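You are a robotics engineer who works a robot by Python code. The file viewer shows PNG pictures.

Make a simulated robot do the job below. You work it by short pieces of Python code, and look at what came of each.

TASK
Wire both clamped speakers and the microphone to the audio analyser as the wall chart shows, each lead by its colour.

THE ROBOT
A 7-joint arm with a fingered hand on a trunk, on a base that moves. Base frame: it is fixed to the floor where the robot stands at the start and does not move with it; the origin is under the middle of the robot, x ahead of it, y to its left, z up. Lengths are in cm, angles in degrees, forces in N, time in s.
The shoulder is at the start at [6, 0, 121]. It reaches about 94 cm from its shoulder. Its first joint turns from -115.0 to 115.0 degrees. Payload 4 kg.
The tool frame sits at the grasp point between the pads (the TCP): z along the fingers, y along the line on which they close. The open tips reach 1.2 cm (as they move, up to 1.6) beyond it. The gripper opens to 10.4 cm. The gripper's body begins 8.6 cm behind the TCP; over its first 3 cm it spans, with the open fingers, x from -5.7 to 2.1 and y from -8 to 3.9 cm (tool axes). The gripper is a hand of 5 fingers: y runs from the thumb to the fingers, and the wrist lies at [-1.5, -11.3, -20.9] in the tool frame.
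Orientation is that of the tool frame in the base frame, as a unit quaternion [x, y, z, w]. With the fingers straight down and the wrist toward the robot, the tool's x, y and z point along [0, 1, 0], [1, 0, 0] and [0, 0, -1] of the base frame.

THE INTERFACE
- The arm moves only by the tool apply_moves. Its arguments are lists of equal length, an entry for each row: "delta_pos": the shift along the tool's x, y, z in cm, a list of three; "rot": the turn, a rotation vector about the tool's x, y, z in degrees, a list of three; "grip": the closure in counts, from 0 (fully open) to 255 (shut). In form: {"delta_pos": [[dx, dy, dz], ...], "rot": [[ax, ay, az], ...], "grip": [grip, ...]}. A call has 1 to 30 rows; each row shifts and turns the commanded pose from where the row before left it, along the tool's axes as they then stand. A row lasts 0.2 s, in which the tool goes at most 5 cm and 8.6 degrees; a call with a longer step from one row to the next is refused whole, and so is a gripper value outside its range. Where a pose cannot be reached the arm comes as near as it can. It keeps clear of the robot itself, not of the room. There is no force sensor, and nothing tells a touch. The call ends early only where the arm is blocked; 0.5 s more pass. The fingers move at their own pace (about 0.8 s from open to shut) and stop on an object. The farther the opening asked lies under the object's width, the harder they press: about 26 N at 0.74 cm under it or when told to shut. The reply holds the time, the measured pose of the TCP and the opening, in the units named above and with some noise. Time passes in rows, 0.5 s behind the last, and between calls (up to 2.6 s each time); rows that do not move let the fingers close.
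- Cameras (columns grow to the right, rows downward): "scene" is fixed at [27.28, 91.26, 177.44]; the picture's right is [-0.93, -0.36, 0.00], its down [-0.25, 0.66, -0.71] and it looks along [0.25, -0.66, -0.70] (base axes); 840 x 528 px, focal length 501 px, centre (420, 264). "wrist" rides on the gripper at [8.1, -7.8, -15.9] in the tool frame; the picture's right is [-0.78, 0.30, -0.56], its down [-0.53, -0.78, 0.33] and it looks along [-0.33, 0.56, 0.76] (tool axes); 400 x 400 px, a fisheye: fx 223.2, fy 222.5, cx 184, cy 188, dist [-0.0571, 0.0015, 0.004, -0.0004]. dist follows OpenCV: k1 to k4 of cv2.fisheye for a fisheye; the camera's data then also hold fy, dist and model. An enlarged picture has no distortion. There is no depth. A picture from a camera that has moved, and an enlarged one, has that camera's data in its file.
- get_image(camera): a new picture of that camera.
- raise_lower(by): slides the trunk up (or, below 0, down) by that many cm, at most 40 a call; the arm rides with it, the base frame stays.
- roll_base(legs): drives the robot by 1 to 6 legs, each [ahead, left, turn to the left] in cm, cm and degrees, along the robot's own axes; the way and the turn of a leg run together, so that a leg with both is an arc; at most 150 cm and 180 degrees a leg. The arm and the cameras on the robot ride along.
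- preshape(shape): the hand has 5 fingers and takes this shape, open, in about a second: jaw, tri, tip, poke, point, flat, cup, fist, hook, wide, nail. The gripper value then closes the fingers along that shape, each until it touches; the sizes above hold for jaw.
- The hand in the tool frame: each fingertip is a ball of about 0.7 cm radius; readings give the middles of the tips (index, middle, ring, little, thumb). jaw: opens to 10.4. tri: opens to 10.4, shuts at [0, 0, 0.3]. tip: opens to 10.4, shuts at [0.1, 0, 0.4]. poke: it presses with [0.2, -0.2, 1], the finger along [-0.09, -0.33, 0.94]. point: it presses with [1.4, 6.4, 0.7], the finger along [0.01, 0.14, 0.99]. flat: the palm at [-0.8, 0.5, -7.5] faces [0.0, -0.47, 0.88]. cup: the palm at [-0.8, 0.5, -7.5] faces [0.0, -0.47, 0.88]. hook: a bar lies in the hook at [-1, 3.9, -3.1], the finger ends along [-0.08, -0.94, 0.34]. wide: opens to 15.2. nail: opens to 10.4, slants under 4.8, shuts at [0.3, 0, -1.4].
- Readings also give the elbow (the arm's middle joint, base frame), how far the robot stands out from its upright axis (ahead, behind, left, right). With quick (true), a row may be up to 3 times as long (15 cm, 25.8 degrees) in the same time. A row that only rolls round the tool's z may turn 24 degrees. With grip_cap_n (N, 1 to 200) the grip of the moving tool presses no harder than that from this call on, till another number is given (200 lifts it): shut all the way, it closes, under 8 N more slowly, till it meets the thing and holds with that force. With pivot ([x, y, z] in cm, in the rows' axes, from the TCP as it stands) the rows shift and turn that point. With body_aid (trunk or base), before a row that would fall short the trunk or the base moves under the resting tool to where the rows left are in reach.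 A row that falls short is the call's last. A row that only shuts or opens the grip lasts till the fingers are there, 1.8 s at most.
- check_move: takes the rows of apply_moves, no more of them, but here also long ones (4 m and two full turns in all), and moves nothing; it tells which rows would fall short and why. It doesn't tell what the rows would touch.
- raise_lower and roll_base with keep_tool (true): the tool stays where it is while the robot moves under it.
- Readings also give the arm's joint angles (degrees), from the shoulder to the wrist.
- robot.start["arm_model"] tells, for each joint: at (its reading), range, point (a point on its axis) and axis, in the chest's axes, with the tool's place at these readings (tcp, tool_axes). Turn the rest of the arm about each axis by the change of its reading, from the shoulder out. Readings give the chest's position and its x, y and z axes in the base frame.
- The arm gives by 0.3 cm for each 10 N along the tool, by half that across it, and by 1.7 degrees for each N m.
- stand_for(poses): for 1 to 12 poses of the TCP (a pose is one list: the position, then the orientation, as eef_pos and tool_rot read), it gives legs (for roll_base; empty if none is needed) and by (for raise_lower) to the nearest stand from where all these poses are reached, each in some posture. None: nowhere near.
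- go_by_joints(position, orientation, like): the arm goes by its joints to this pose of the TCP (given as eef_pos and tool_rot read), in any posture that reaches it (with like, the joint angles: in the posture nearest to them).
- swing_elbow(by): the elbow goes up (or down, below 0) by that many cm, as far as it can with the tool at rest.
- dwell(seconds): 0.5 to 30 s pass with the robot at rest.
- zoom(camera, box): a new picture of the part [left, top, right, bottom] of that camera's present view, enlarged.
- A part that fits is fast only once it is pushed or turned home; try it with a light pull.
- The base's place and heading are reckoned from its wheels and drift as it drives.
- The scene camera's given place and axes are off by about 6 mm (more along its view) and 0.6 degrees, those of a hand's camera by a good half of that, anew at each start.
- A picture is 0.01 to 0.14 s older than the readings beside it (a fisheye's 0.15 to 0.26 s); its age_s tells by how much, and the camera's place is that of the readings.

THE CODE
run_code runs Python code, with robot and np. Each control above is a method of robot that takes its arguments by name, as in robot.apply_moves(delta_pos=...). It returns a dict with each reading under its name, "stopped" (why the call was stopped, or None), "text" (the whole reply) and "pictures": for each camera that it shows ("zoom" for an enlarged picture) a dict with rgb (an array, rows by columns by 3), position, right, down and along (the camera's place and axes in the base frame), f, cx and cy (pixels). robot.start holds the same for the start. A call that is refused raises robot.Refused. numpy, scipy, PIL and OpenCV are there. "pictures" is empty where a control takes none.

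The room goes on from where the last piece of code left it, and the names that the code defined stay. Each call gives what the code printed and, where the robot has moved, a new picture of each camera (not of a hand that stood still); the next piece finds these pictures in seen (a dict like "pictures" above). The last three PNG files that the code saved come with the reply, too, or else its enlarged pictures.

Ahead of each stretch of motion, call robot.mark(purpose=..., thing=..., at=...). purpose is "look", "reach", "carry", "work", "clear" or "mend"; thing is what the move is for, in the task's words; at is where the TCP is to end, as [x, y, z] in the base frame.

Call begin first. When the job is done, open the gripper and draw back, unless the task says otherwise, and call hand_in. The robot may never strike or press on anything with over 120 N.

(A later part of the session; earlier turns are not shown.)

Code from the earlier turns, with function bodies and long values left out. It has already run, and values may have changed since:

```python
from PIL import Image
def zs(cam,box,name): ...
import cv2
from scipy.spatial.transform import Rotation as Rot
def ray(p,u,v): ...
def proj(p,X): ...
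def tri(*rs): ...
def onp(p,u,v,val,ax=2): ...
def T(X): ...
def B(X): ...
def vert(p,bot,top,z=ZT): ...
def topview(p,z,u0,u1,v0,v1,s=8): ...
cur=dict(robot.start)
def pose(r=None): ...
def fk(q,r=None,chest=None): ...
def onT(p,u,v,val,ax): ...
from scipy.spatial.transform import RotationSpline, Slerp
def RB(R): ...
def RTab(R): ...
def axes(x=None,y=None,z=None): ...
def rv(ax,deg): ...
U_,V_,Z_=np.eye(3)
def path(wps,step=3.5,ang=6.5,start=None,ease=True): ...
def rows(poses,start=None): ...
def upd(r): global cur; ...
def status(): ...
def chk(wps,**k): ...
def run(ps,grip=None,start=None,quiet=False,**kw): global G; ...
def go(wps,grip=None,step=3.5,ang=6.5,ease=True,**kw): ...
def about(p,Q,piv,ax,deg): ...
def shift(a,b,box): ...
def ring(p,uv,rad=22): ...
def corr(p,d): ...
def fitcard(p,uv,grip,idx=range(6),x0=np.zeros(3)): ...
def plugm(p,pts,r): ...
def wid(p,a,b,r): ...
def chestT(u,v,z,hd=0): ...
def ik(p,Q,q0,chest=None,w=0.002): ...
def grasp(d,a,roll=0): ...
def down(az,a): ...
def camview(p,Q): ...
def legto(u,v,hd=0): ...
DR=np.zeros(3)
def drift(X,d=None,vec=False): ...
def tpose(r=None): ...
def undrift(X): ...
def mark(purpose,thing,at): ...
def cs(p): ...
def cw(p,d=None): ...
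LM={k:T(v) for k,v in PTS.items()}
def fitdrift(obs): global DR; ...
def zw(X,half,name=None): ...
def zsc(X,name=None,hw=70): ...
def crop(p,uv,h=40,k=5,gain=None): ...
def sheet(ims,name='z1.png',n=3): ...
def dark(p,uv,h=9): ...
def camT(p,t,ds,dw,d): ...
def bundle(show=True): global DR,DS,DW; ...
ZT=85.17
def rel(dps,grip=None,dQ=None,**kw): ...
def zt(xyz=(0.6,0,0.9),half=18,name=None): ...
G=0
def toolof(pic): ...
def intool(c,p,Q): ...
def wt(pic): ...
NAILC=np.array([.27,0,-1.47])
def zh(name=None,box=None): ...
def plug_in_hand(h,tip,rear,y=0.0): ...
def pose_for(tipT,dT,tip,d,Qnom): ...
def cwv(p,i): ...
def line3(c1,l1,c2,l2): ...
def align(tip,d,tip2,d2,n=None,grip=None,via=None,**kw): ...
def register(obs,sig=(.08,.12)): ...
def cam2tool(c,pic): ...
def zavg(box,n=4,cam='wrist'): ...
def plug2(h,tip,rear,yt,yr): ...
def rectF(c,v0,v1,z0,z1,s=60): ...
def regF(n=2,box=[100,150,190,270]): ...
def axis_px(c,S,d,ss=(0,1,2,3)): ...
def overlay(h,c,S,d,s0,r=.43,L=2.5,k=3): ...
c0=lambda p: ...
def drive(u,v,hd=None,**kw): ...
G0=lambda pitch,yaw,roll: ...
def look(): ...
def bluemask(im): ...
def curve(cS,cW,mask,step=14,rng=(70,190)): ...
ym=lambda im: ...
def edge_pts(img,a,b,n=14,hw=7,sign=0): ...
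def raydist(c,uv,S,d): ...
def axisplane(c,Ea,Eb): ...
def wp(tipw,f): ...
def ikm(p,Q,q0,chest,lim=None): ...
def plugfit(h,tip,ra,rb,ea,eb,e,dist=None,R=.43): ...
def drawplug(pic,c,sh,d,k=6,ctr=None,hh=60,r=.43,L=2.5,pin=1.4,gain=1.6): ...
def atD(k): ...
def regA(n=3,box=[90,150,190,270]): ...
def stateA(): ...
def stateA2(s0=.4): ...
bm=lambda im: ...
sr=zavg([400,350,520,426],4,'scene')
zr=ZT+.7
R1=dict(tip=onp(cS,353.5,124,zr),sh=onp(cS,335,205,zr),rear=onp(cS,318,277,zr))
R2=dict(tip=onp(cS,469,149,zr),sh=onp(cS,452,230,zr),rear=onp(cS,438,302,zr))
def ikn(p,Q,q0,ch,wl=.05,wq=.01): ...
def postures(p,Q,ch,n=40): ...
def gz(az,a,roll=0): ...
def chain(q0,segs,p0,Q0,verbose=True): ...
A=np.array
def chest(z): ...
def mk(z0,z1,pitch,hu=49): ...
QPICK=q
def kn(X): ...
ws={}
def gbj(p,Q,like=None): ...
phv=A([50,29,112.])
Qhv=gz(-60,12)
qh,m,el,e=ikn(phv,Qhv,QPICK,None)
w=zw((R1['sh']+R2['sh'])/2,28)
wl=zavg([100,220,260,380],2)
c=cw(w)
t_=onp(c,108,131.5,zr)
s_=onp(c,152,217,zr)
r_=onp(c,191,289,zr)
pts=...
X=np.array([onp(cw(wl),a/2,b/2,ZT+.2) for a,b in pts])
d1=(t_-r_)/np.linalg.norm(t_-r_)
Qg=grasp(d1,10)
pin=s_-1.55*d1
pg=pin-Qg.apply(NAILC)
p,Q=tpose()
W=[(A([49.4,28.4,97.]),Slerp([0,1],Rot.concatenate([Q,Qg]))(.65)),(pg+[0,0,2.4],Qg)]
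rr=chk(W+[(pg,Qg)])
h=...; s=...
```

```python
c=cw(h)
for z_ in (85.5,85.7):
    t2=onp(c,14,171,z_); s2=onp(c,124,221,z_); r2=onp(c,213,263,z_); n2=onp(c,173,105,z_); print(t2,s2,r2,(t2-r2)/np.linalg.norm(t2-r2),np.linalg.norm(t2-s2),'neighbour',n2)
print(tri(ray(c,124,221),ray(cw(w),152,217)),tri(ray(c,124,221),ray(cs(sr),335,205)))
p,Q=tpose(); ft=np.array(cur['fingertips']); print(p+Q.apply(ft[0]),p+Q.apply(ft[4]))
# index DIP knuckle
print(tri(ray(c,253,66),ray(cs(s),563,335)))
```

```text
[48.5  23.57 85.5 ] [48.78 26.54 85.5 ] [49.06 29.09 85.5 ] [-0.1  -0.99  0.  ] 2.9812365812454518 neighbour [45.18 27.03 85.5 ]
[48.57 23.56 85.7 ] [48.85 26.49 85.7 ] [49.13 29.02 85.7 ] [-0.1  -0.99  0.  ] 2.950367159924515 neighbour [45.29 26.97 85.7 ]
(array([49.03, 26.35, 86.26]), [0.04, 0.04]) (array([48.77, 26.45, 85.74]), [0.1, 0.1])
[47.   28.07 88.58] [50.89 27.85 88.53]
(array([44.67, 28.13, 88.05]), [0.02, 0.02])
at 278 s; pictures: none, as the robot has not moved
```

```python
mark('reach','red lead plug',p+[.1,.08,-2.55])
r=rel([[.1,.08,-.6],[0,0,-.9],[0,0,-.6],[0,0,-.35]],grip=204,grip_cap_n=8)
print(cur['fingertips']); p,Q=tpose(); ft=np.array(cur['fingertips']); print(p+Q.apply(ft[0]),p+Q.apply(ft[4]))
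h=zavg([130,170,230,270],2); Image.fromarray(cv2.resize(h['rgb'],None,fx=2,fy=2)).save('b.png')
s=zavg([420,365,490,409],3,'scene'); Image.fromarray(s['rgb']).save('a.png')
```

```text
t 279.8 stop None TCP(bench) [49.28 27.91 84.93] x [-0.11 -0.98  0.18] z [-0.02 -0.18 -0.98] open 2.0 
 q [-53.1, 80.2, -51.1, 70.5, -124.0, -95.6, 4.9] elbow [ 33.19  34.57 124.06] chest [  5.43   8.38 117.79] base [3.36, 9.25, 10.7]
 err [ 0.25 -0.11  0.31] 0.27
[[0.34, 1.55, -1.4], [-0.77, -0.35, -4.71], [-2.5, -0.74, -5.66], [-3.64, -0.79, -6.17], [0.28, -1.82, -1.53]]
[47.73 28.   86.37] [51.09 27.69 86.48]
at 280 s; pictures: scene, wrist, b.png, a.png
```

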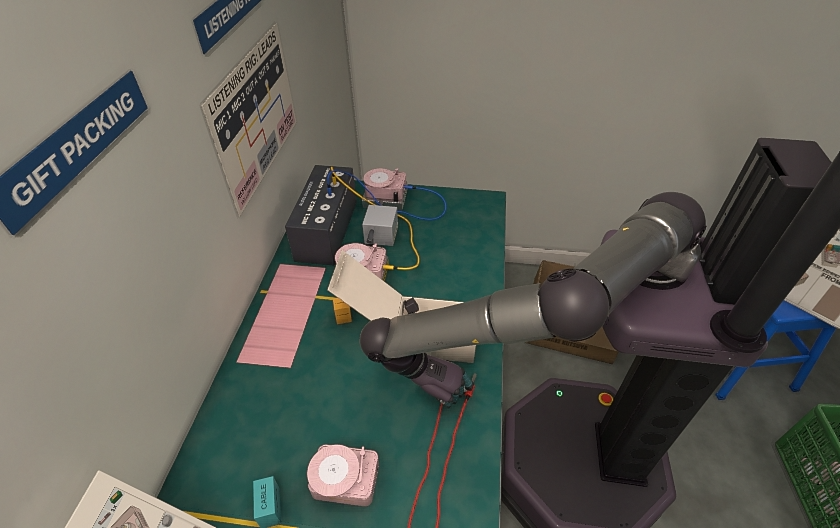

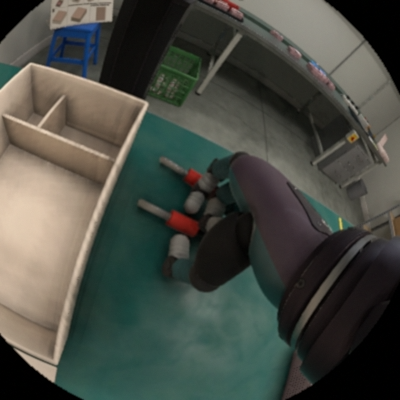

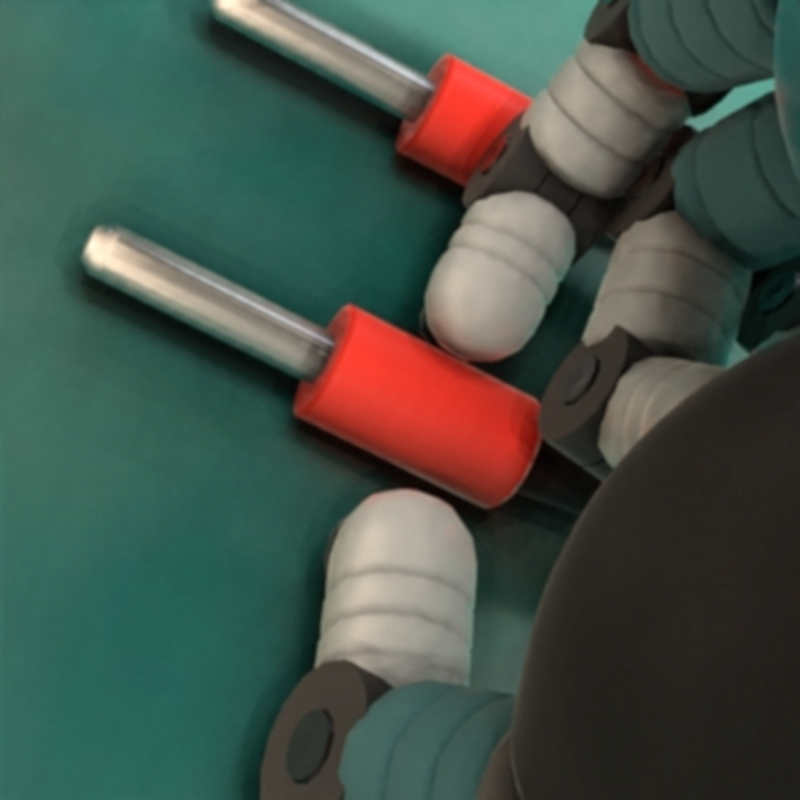

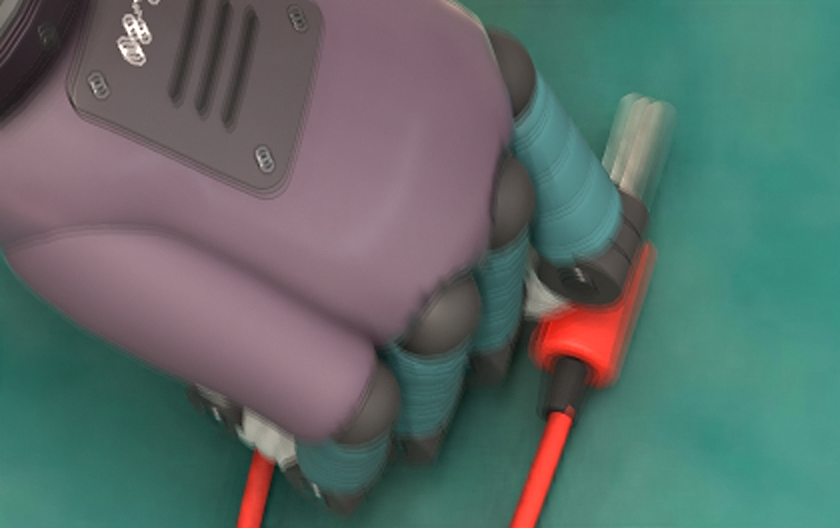

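```python
h=zavg([130,160,230,260],2); Image.fromarray(cv2.resize(h['rgb'],None,fx=2,fy=2)).save('b.png')
s=zavg([420,365,490,409],2,'scene'); Image.fromarray(s['rgb']).save('a.png')
pt,Qt=cam2tool(cw(h),h); print(pt)
```

```text
[48.98 27.84 84.53]
at 281 s; pictures: b.png, a.png
```

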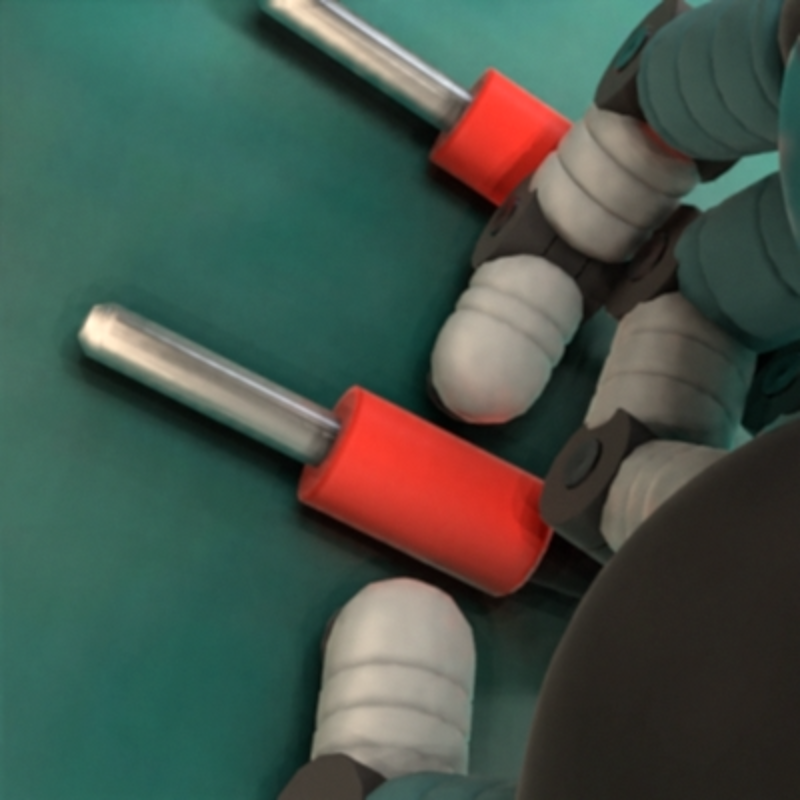

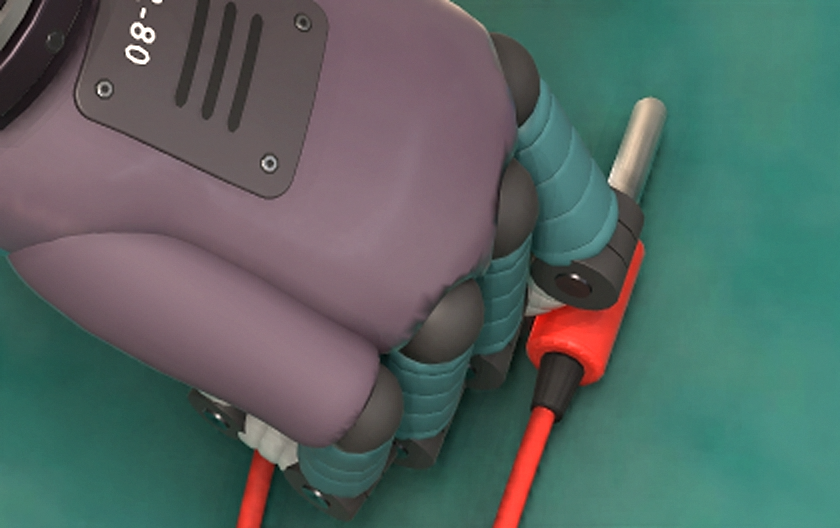

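```python
r=rel([[0,0,-.08]],grip=204,quiet=True)
r=rel([[0,0,0]],grip=255,grip_cap_n=8,quiet=True); print(tpose()[0],cur['fingertips'],cur['opening'])
h0=zavg([130,170,230,270],2)
p,Q=tpose(); mark('carry','red lead plug to the microphone',p+[0,1,5])
r=rel([[0,0,.4],[0,0,.8],[0,.2,1.3],[0,.4,1.5],[0,.4,1.]],grip=255,grip_cap_n=14); print(cur['fingertips'])
h=zavg([130,170,230,270],2); Image.fromarray(np.hstack([cv2.resize(x['rgb'],None,fx=1.6,fy=1.6) for x in (h0,h)])).save('b.png')
```

```text
[49.16 27.72 84.53] [[0.3, 1.06, -1.4], [-0.8, -0.32, -5.39], [-2.57, -0.67, -6.08], [-3.56, -0.74, -6.71], [0.33, -1.3, -1.56]] 0.84
t 284.1 stop None TCP(bench) [49.13 28.85 89.42] x [-0.12 -0.98  0.18] z [-0.02 -0.18 -0.98] open 0.63 
 q [-55.1, 75.3, -52.9, 72.3, -125.9, -98.6, 6.1] elbow [ 31.62  34.91 126.82] chest [  5.41   8.41 117.78] base [3.35, 9.25, 10.7]
 err [-0.03  0.14 -0.11] 0.0
[[0.81, 0.87, -1.38], [-0.81, -0.26, -5.77], [-2.47, -0.47, -6.51], [-3.73, -0.65, -6.96], [0.22, -1.34, -1.53]]
at 284 s; pictures: scene, wrist, b.png
```

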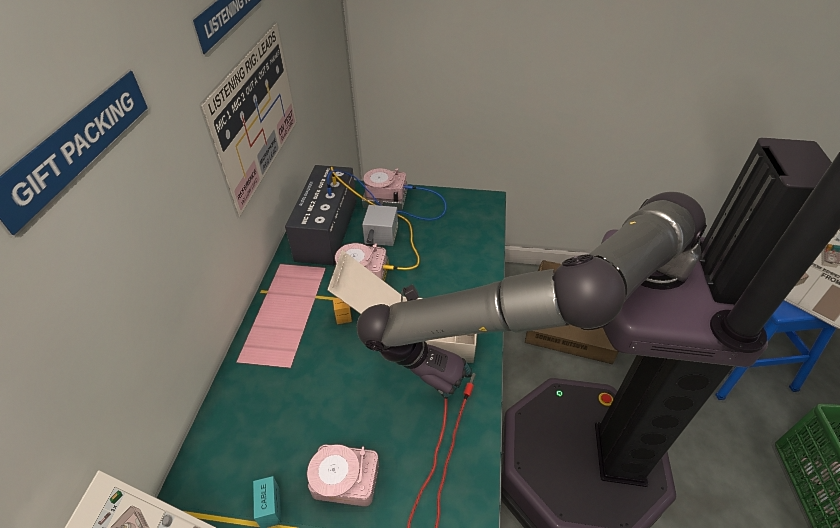

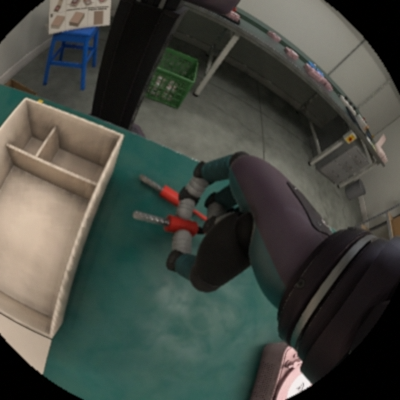

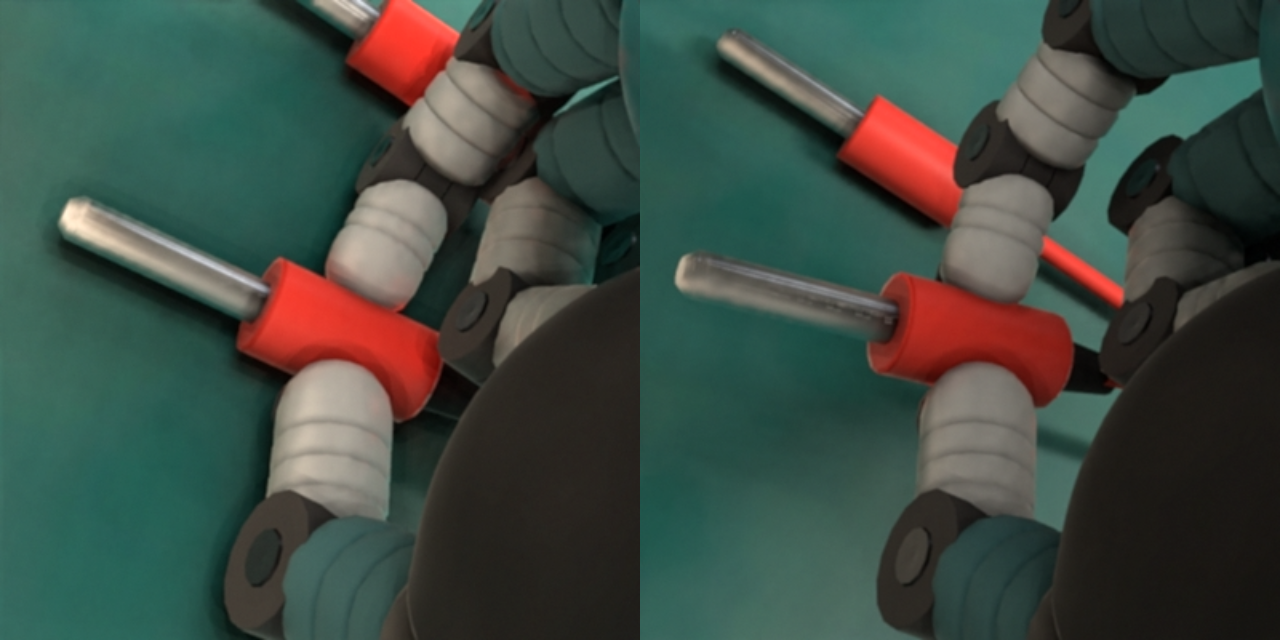

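```python
W=[(A([48.8,29.3,95.]),gz(-82,13)),(A([48.3,29.5,103.]),gz(-55,19,5)),(A([48,29.5,115.]),gz(-20,31,15)),(A([47.6,29.5,130.]),gz(5,45,20)),(A([47.5,29.5,140.]),gz(10,47,20))]
rr=chk(W+[(A([47.5,29.5,153.]),gz(12,47,20))])
if 'every row' in rr['text']:
    mark('carry','red lead plug to the microphone',W[-1][0]); r=go(W,255,step=3.2,ang=6,grip_cap_n=12); print(cur['fingertips'])
    h=zavg([130,170,230,270],2); Image.fromarray(cv2.resize(h['rgb'],None,fx=2,fy=2)).save('b.png')
```

```text
26 would fall short: row 16 (row 16: the arm would meet the robot's body; short by 3.4 cm and 6.0 degrees; another posture of the arm reaches the last pose; with body_aid the robot looks for a place from which the rows are in reach)
fingertips at the last pose, as now bent (base frame): [[41.7, 37.3, 154.2], [37.6, 36.1, 156.3], [35.9, 35.8, 155.7], [34.7, 35.6, 155.2], [40.4, 39.2, 154.6]]
at 284 s; pictures: scene, wrist
```

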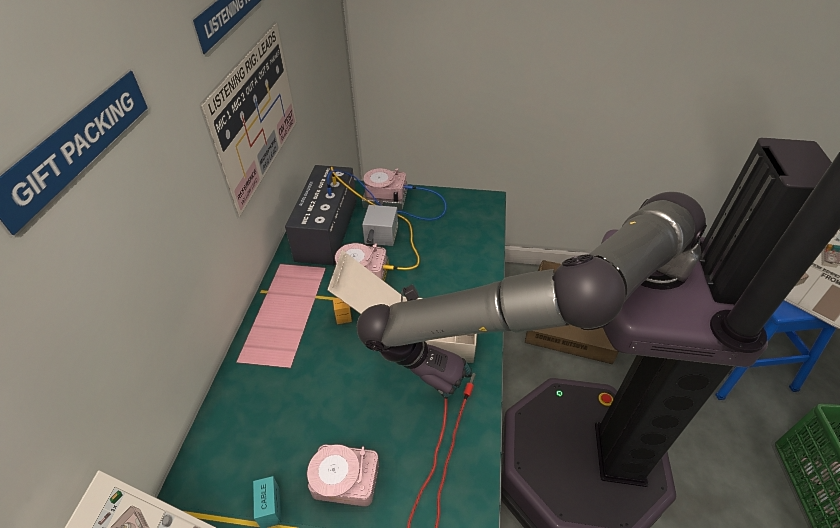

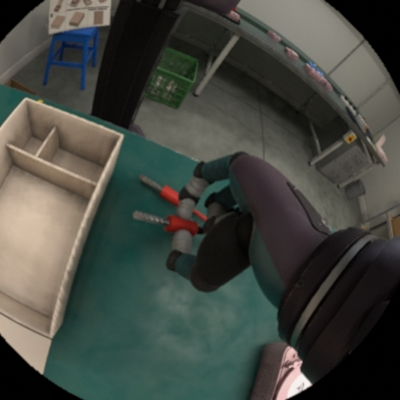

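```python
def q_(W,**k):
    ps=path(W,**k)
    if len(ps)>30: ps=[ps[int(round(i))] for i in np.linspace(0,len(ps)-1,30)]
    dp,dr=rows(ps); t=robot.check_move(delta_pos=dp,rot=dr,grip=[G]*len(dp))['text'].split('\n')[0]; return len(dp),t[:150]
for hu,az,pt,ro in ((54,0,40,20),(54,-20,40,20),(54,-20,40,35),(50,-25,35,30),(57,0,45,20),(54,-10,30,25)):
    W=[(A([49.3,29.3,95.]),gz(-82,13)),(A([49+(hu-49)*.4,29.5,103.]),gz(-58,17,5)),(A([49+(hu-49)*.8,29.,115.]),gz(az-22,pt-12,ro-5)),(A([hu,28,130.]),gz(az-5,pt,ro)),(A([hu,27,143.]),gz(az,pt,ro))]
    W2=[(A([hu,4,143.]),gz(az,pt,ro))]
    print(hu,az,pt,ro,q_(W),q_(W+W2))
```

```text
54 0 40 20 (22, 'every row is in reach') (29, 'every row is in reach')
54 -20 40 20 (20, 'every row is in reach') (27, 'every row is in reach')
54 -20 40 35 (21, 'every row is in reach') (28, 'every row is in reach')
50 -25 35 30 (20, 'every row is in reach') (27, 'every row is in reach')
57 0 45 20 (23, 'every row is in reach') (29, 'every row is in reach')
54 -10 30 25 (21, 'every row is in reach') (28, 'every row is in reach')
at 284 s; pictures: scene, wrist
```

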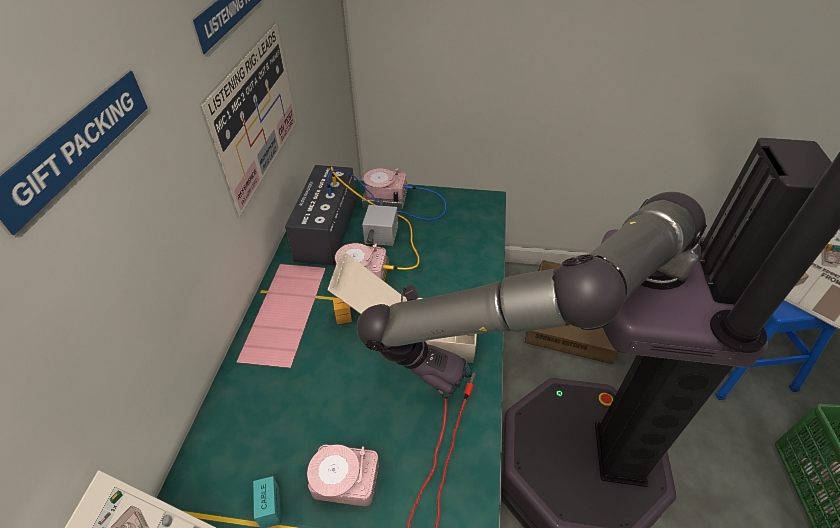

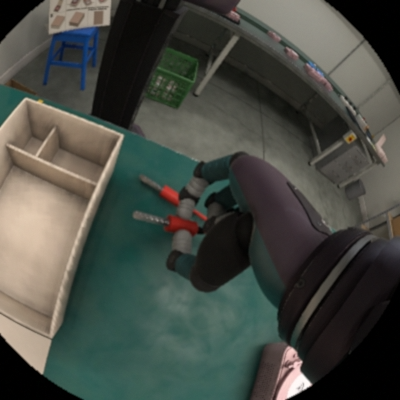

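```python
hu,az,pt,ro=52,-15,40,20
W=[(A([49.3,29.3,95.]),gz(-82,13)),(A([50.2,29.5,103.]),gz(-58,17,5)),(A([51.4,29.5,115.]),gz(az-22,pt-12,ro-5)),(A([hu,29.3,130.]),gz(az-5,pt,ro)),(A([hu,29,145.]),gz(az,pt,ro))]
t=q_(W+[(A([hu,4,145.]),gz(az,pt,ro))]); print(t)
if 'every row' in t[1]:
    mark('carry','red lead plug to the microphone',W[-1][0]); r=go(W,255,step=3.2,ang=6,grip_cap_n=12); print(cur['fingertips'])
    h=zavg([130,170,230,270],2); Image.fromarray(cv2.resize(h['rgb'],None,fx=2,fy=2)).save('b.png')
```

```text
(28, 'every row is in reach')
t 289.2 stop None TCP(bench) [ 52.2   28.93 145.05] x [ 0.68 -0.41  0.6 ] z [ 0.69  0.08 -0.72] open 0.6 
 q [-85.4, 49.2, -116.4, 56.6, -151.2, -104.2, -62.9] elbow [ 14.52  33.95 140.87] chest [  5.44   8.32 117.86] base [3.35, 9.25, 10.7]
 err [ 0.2  -0.07  0.05] 0.41
[[0.31, 0.93, -1.31], [-0.81, -0.26, -5.77], [-2.47, -0.47, -6.51], [-3.73, -0.65, -6.96], [0.42, -1.38, -1.52]]
at 289 s; pictures: scene, wrist, b.png
```

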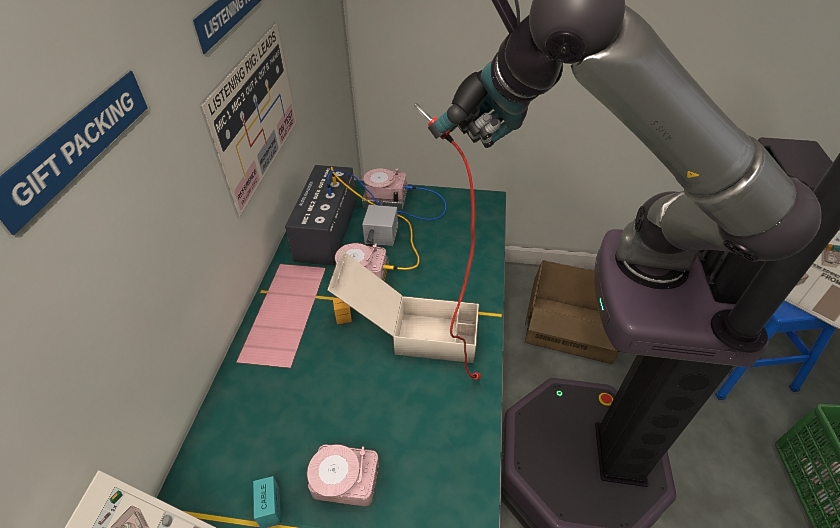

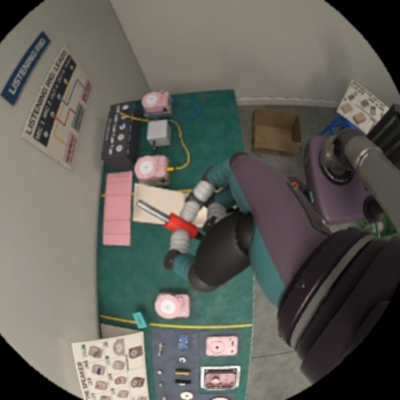

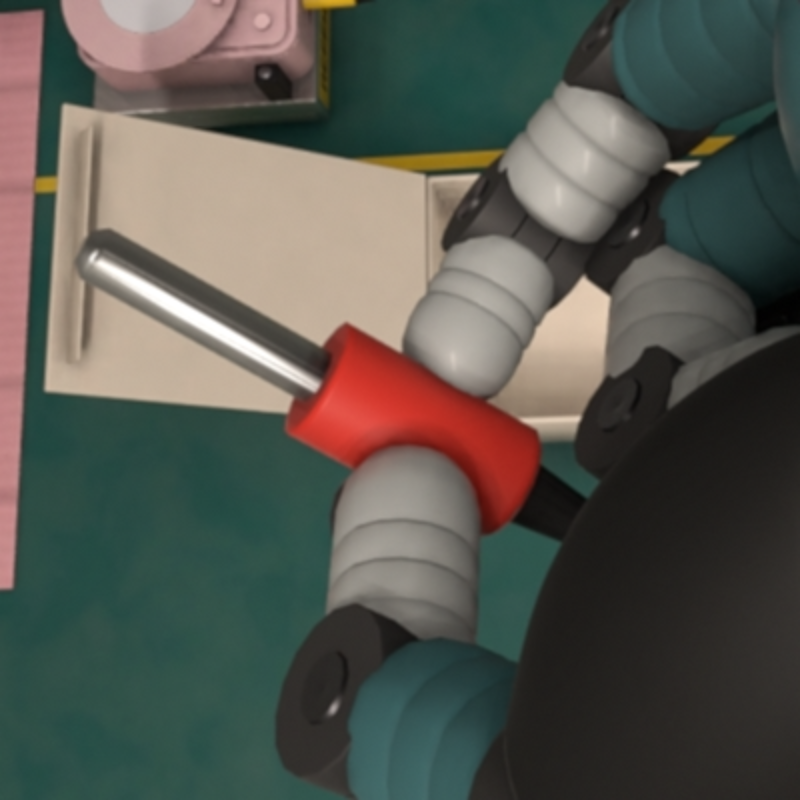

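```python
s=zavg([430,310,530,400],1,'scene'); Image.fromarray(s['rgb']).save('a.png')
p,Q=tpose(); mark('carry','red lead plug to the microphone',p+[0,0,16])
r=upd(robot.raise_lower(by=16)); status(); print(cur['fingertips'])
s2=robot.zoom(camera='scene',box=[400,270,560,400])['pictures']['zoom']; Image.fromarray(s2['rgb']).save('b.png')
```

```text
t 292.3 stop None TCP(bench) [ 52.31  28.94 161.01] x [ 0.68 -0.41  0.6 ] z [ 0.69  0.08 -0.72] open 0.64 
 q [-85.5, 49.0, -116.3, 56.7, -151.4, -104.1, -62.9] elbow [ 14.27  34.1  156.53] chest [  5.36   8.41 133.92] base [3.35, 9.25, 10.7]
[[0.31, 0.93, -1.31], [-0.81, -0.26, -5.77], [-2.47, -0.47, -6.51], [-3.73, -0.65, -6.96], [0.27, -1.33, -1.57]]
at 292 s; pictures: scene, wrist, a.png, b.png
```

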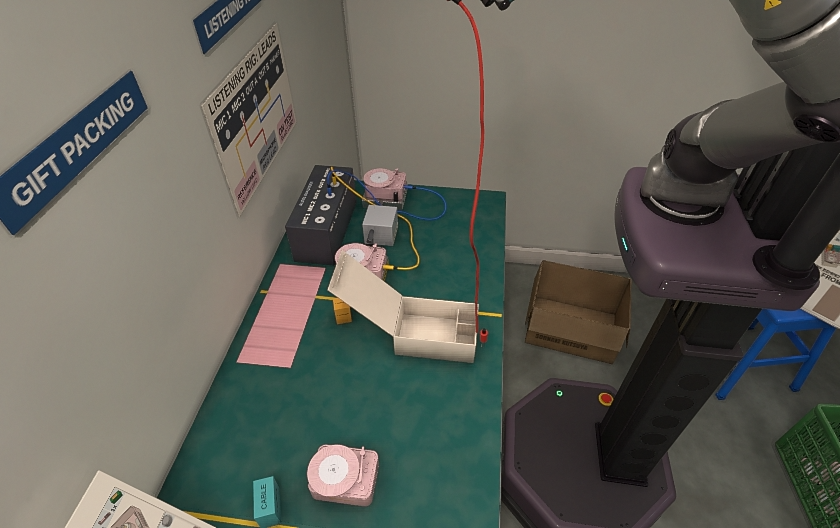

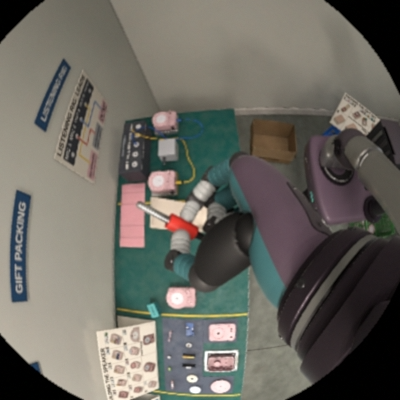

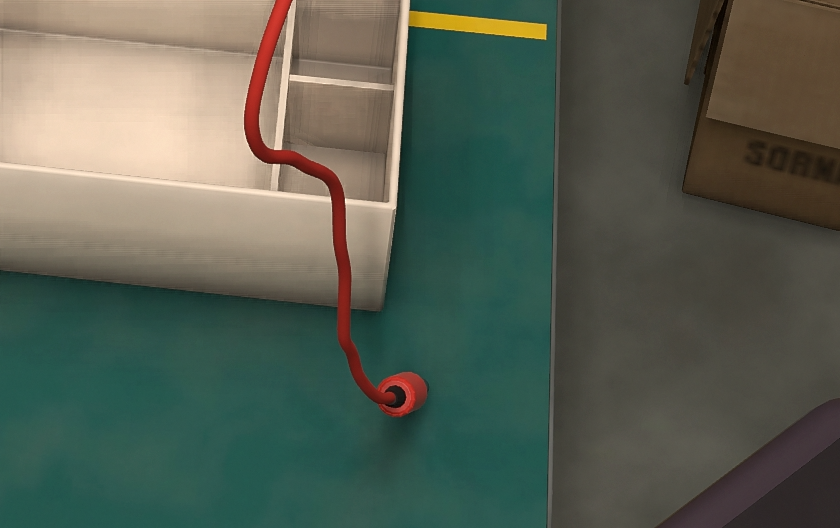

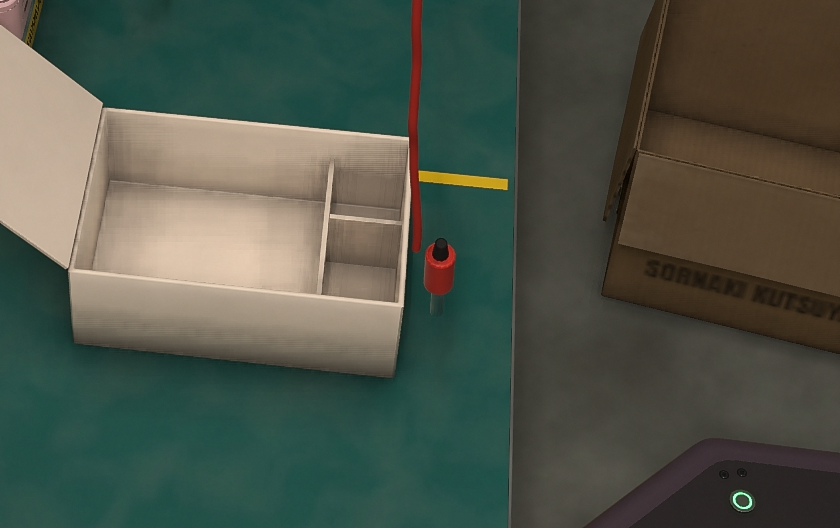

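```python
ims=[]
for i in range(12):
    rz=robot.zoom(camera='scene',box=[420,300,530,370]); z=rz['pictures']['zoom']; ims.append(cv2.resize(z['rgb'],None,fx=.5,fy=.5,interpolation=cv2.INTER_AREA)); print(rz.get('t'),z.get('age_s'),end=' | ')
sheet(ims,'a.png',3)
```

```text
None 0.118 | None 0.112 | None 0.105 | None 0.112 | None 0.129 | None 0.112 | None 0.106 | None 0.123 | None 0.129 | None 0.113 | None 0.12 | None 0.103 |
at 295 s; pictures: a.png
```

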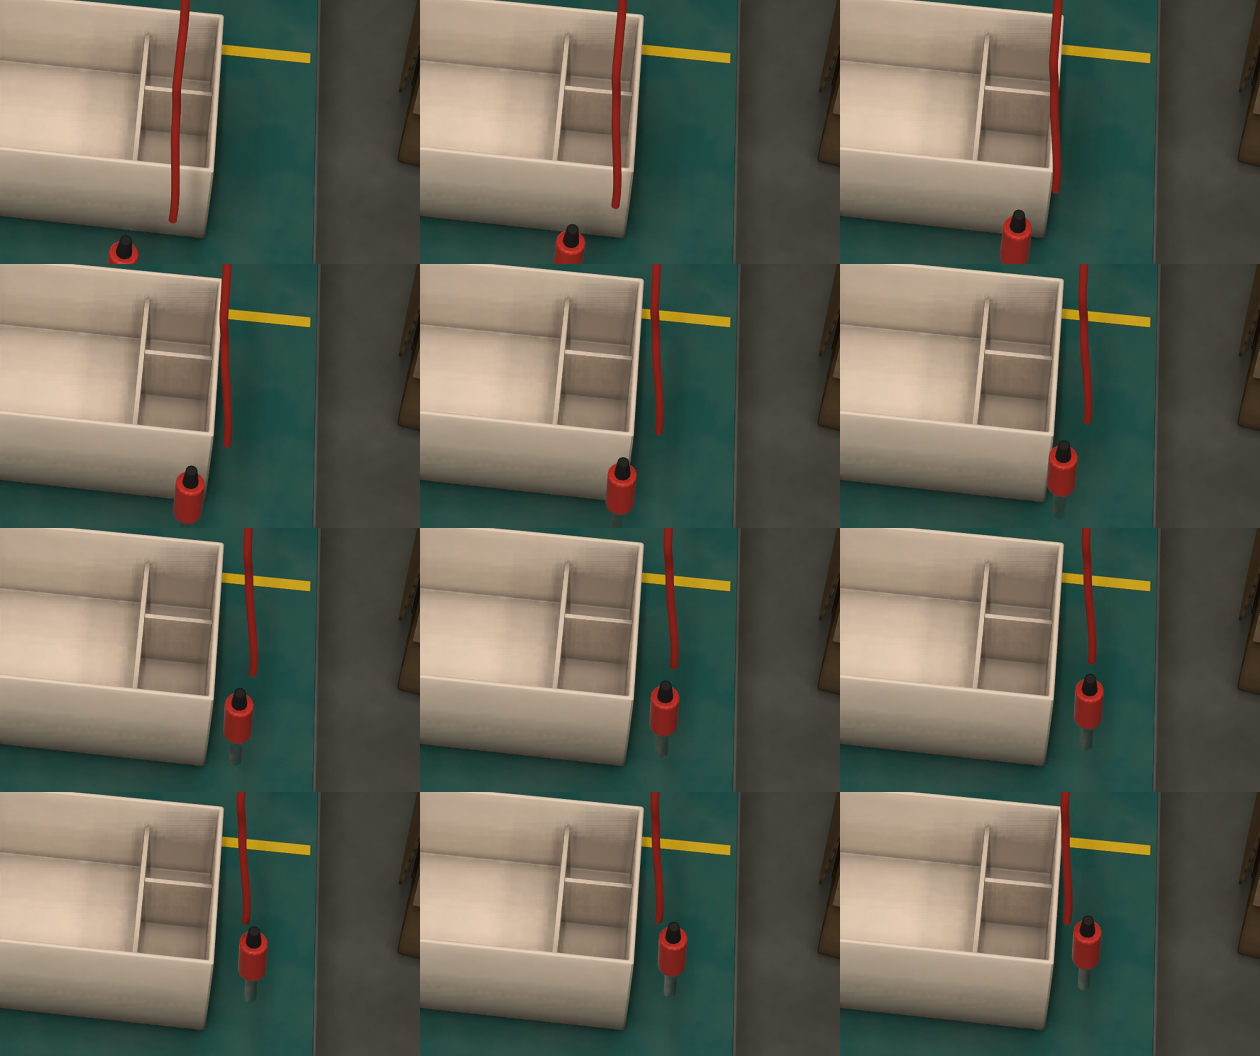

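```python
p,Q=tpose(); pe=A([52.5,1.5,p[2]+1]); Qe=gz(-15,40,20)
n=17; wts=np.array([.5]+[1]*(n-2)+[.5]); f=np.cumsum(wts)/wts.sum()
ps=[(p+(pe-p)*a*A([1,1,0])+A([0,0,1.])*min(1,a*4),Qe) for a in f]
dp,dr=rows(ps); t=robot.check_move(delta_pos=dp,rot=dr,grip=[G]*n)['text']; print(t[:100])
if 'every row' in t:
    mark('carry','red lead plug to the microphone',pe); r=run(ps,255)
    tr=[]
    for i in range(10):
        z=robot.zoom(camera='scene',box=[380,200,560,320])['pictures']['zoom']; tr.append(z)
    Image.fromarray(np.max([z['rgb'][...,0].astype(int)-z['rgb'][...,1] for z in tr],0).clip(0,255).astype(np.uint8)).save('b.png'); Image.fromarray(tr[-1]['rgb']).save('a.png')
```

```text
every row is in reach
fingertips at the last pose, as now bent (base frame): [[51.0, 11.0, 162.7], [
t 302.2 stop None TCP(bench) [ 52.48   1.51 161.88] x [ 0.69 -0.41  0.6 ] z [ 0.69  0.09 -0.72] open 0.64 
 q [-73.2, 39.4, -127.3, 77.1, -149.0, -85.2, -96.5] elbow [ 18.63  29.23 160.87] chest [  5.34   8.41 133.77] base [3.35, 9.25, 10.7]
 err [-0.02  0.01 -0.13] 0.38
at 303 s; pictures: scene, wrist, b.png, a.png
```

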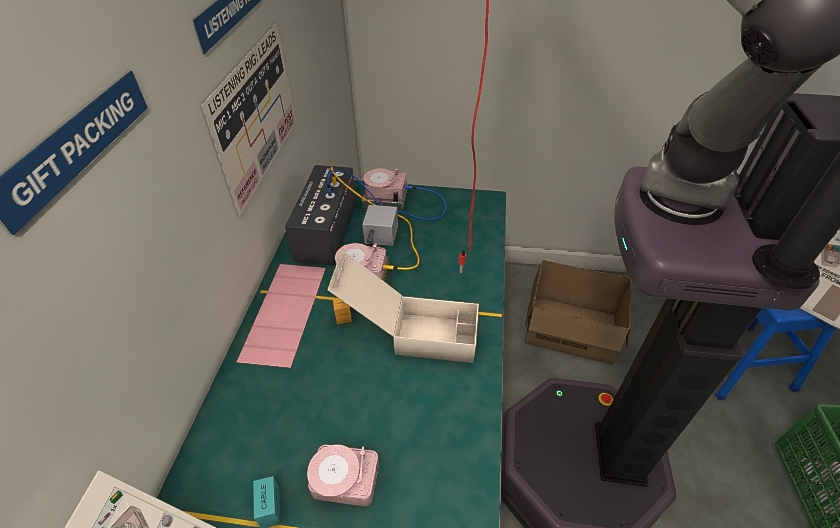

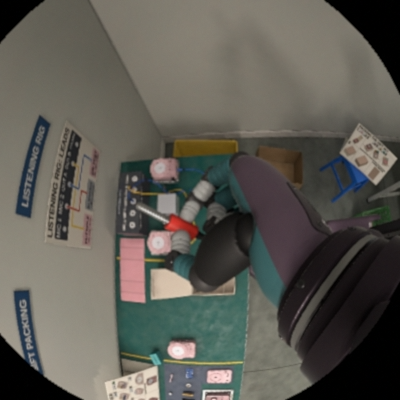

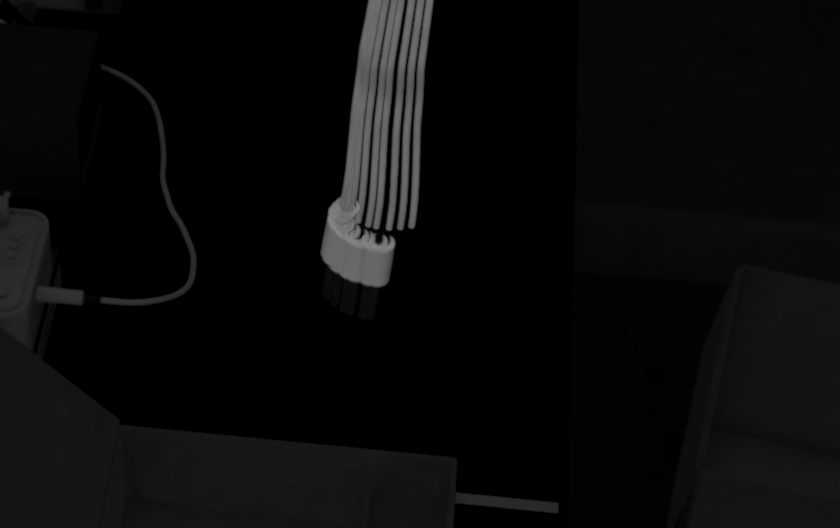

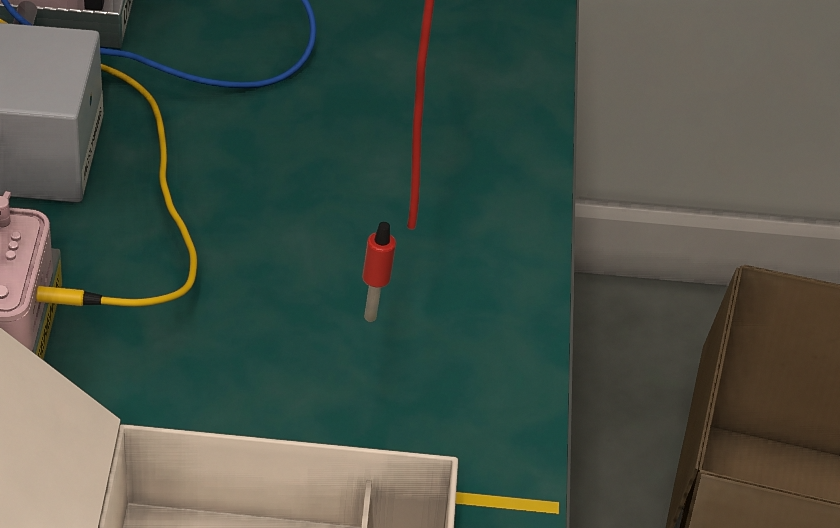

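```python
print(onp(cs(tr[-1]),400,310,96))
p,Q=tpose(); mark('carry','red lead plug to the microphone',p+[0,0,-12])
r=upd(robot.raise_lower(by=-12)); status()
ims=[robot.zoom(camera='scene',box=[420,250,520,320])['pictures']['zoom'] for i in range(4)]
sheet([cv2.resize(z['rgb'],None,fx=.7,fy=.7) for z in ims],'a.png',2)
```

```text
[47.16  3.72 96.  ]
t 304.7 stop None TCP(bench) [ 52.6    1.56 149.79] x [ 0.69 -0.41  0.6 ] z [ 0.69  0.09 -0.72] open 0.65 
 q [-72.8, 39.6, -127.3, 77.0, -148.7, -85.4, -96.7] elbow [ 18.48  28.93 148.7 ] chest [  5.31   8.35 121.86] base [3.35, 9.25, 10.7]
at 305 s; pictures: scene, wrist, a.png
```

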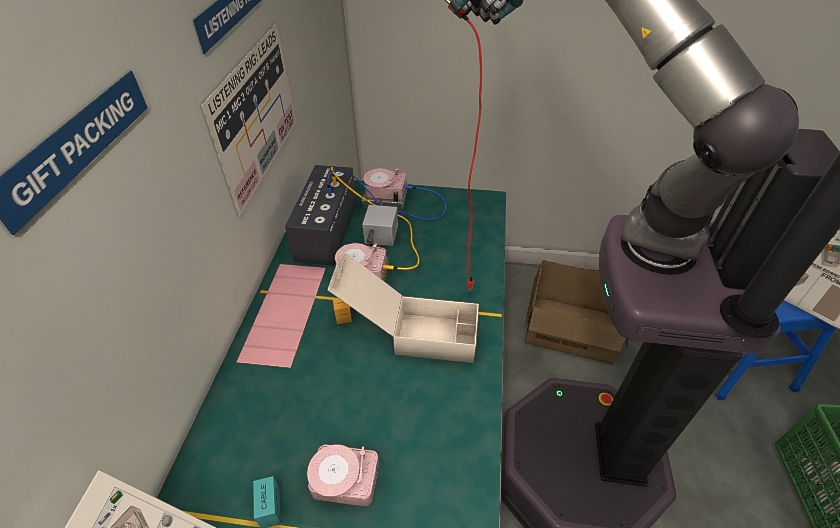

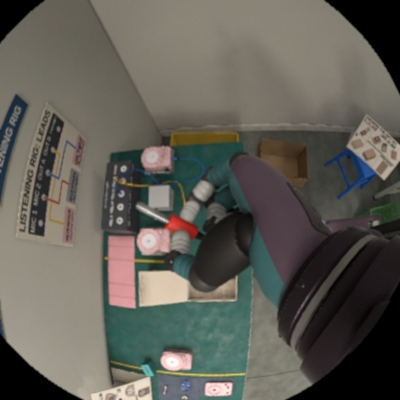

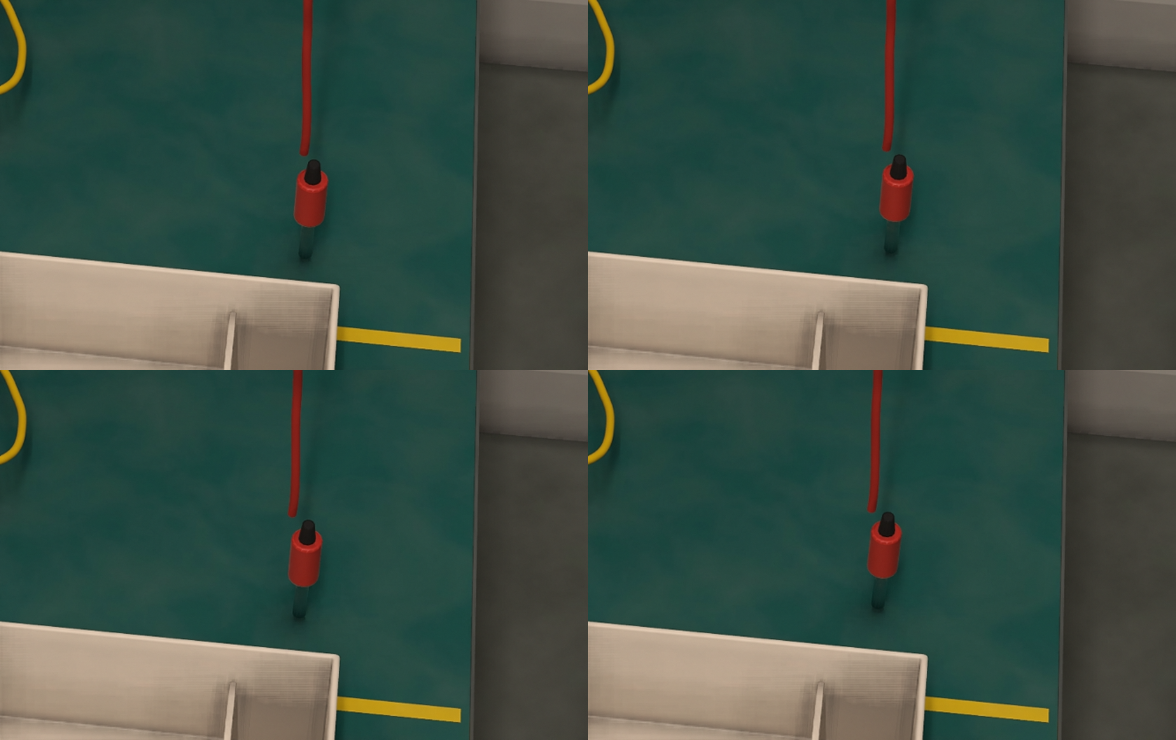

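```python
Qm=gz(0,8,25); pm=LM['mic']-U_*(3+1.55+3)-Qm.apply([.3,-.2,-1.2])+[0,0,.8]; print(pm)
W=[(A([52.5,-2,148.8]),gz(-15,40,20)),(A([51.5,-11,141.]),gz(-14,38,21)),(A([49.5,-21,130.]),gz(-12,33,23)),(A([49.5,-28,120.]),gz(-8,27,25)),(A([53,-29,111.]),gz(-4,20,25)),(A([56.5,-23,101.]),gz(0,13,25)),(A([58.5,-18,94.]),gz(0,9,25)),(pm,Qm)]
t=q_(W); print(t)
if 'every row' in t[1]:
    mark('carry','red lead plug to the microphone',pm); r=go(W,255,step=3.,ang=6); print(cur['fingertips'])
    w=zavg([100,150,220,270],3); Image.fromarray(cv2.resize(w['rgb'],None,fx=2,fy=2)).save('b.png')
    s=zavg([360,180,530,310],3,'scene'); Image.fromarray(s['rgb']).save('a.png')
```

```text
[ 59.63 -17.21  89.68]
(25, 'every row is in reach')
t 314.5 stop None TCP(bench) [ 59.43 -17.1   89.84] x [ 0.99 -0.06  0.13] z [ 0.14  0.41 -0.9 ] open 0.67 
 q [-1.9, 67.0, -44.1, 86.8, -123.2, -36.3, -149.5] elbow [ 43.36   7.77 135.79] chest [  5.48   8.17 121.83] base [3.35, 9.25, 10.7]
 err [-0.2   0.11  0.16] 0.31
[[0.39, 0.89, -1.46], [-0.81, -0.26, -5.77], [-2.47, -0.47, -6.51], [-3.73, -0.65, -6.96], [0.19, -1.43, -1.51]]
at 314 s; pictures: scene, wrist, b.png, a.png
```

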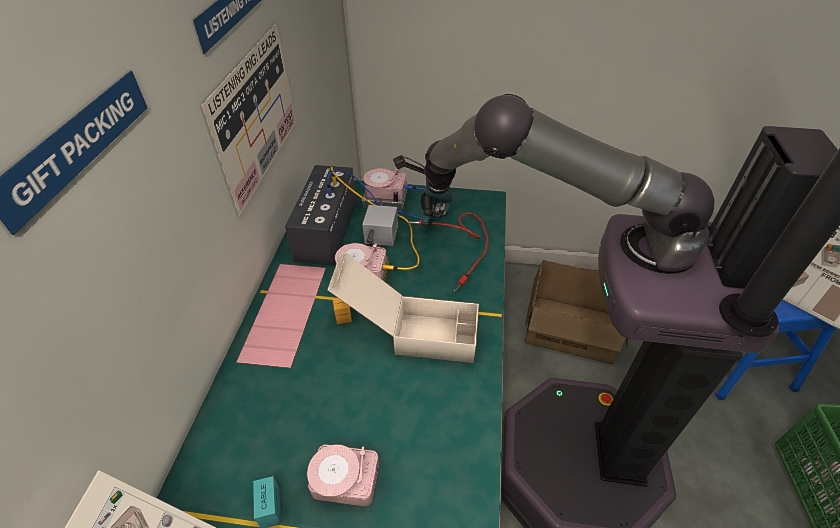

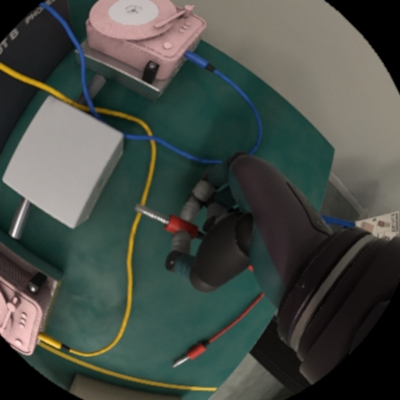

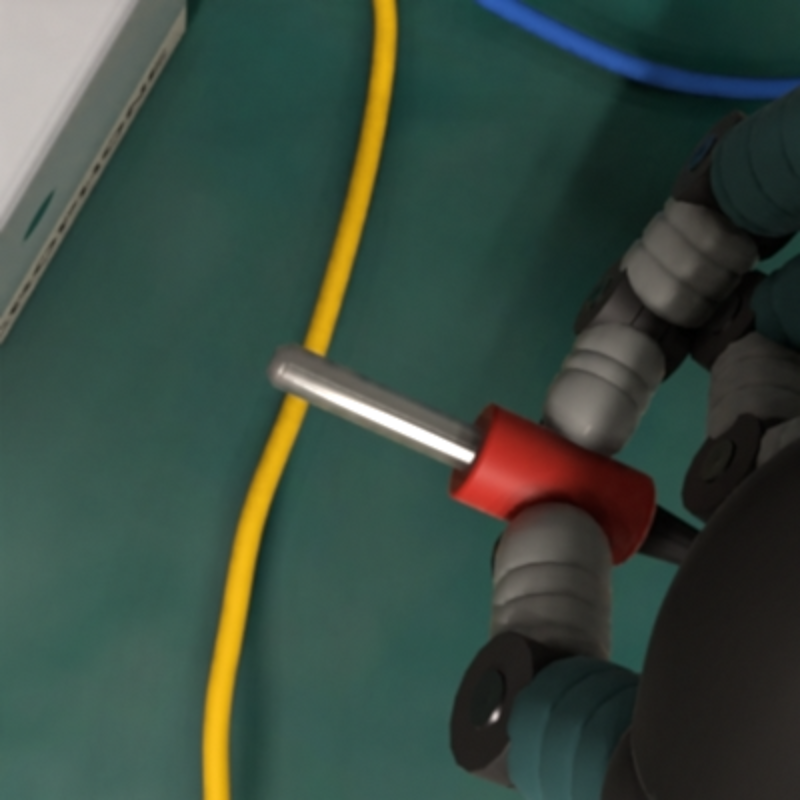

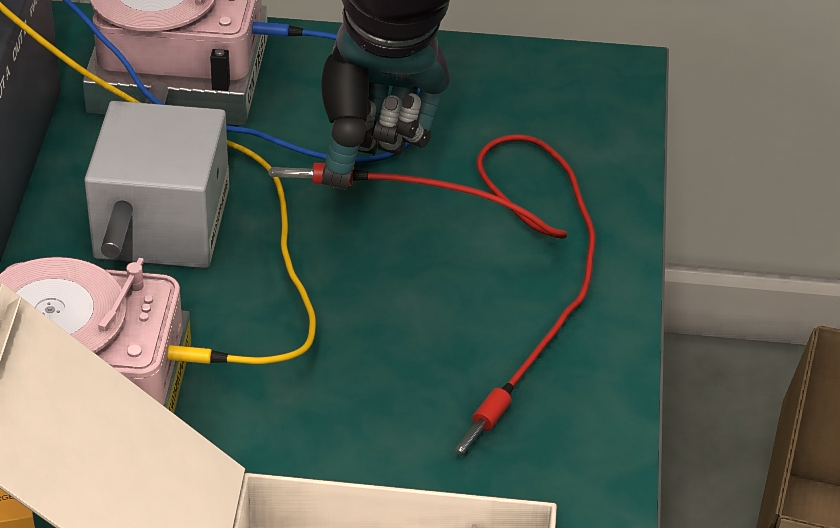

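```python
SB=[378,200,448,244]
s=zavg(SB,5,'scene'); Image.fromarray(s['rgb']).save('a.png')
w=zavg([95,160,205,270],4)
wt_=zw(LM['testhub'],28); wk=zw(LM['tB'],28)
for n,pc in (('mic',w),('testhub',wt_),('tB',wk)): print(n,proj(cw(pc),LM[n]))
print(proj(cs(s),LM['mic']))
sheet([crop(w,proj(cw(w),LM['mic']),40,5),crop(wt_,proj(cw(wt_),LM['testhub']),40,5),crop(wk,proj(cw(wk),LM['tB']),40,5)],'b.png',3)
Image.fromarray(crop(w,(240,200),130,3)).save('c.png')
```

```text
mic [48.91 86.24]
testhub [210.27 132.63]
tB [209.44 228.26]
[205.85 271.34]
at 314 s; pictures: a.png, b.png, c.png
```

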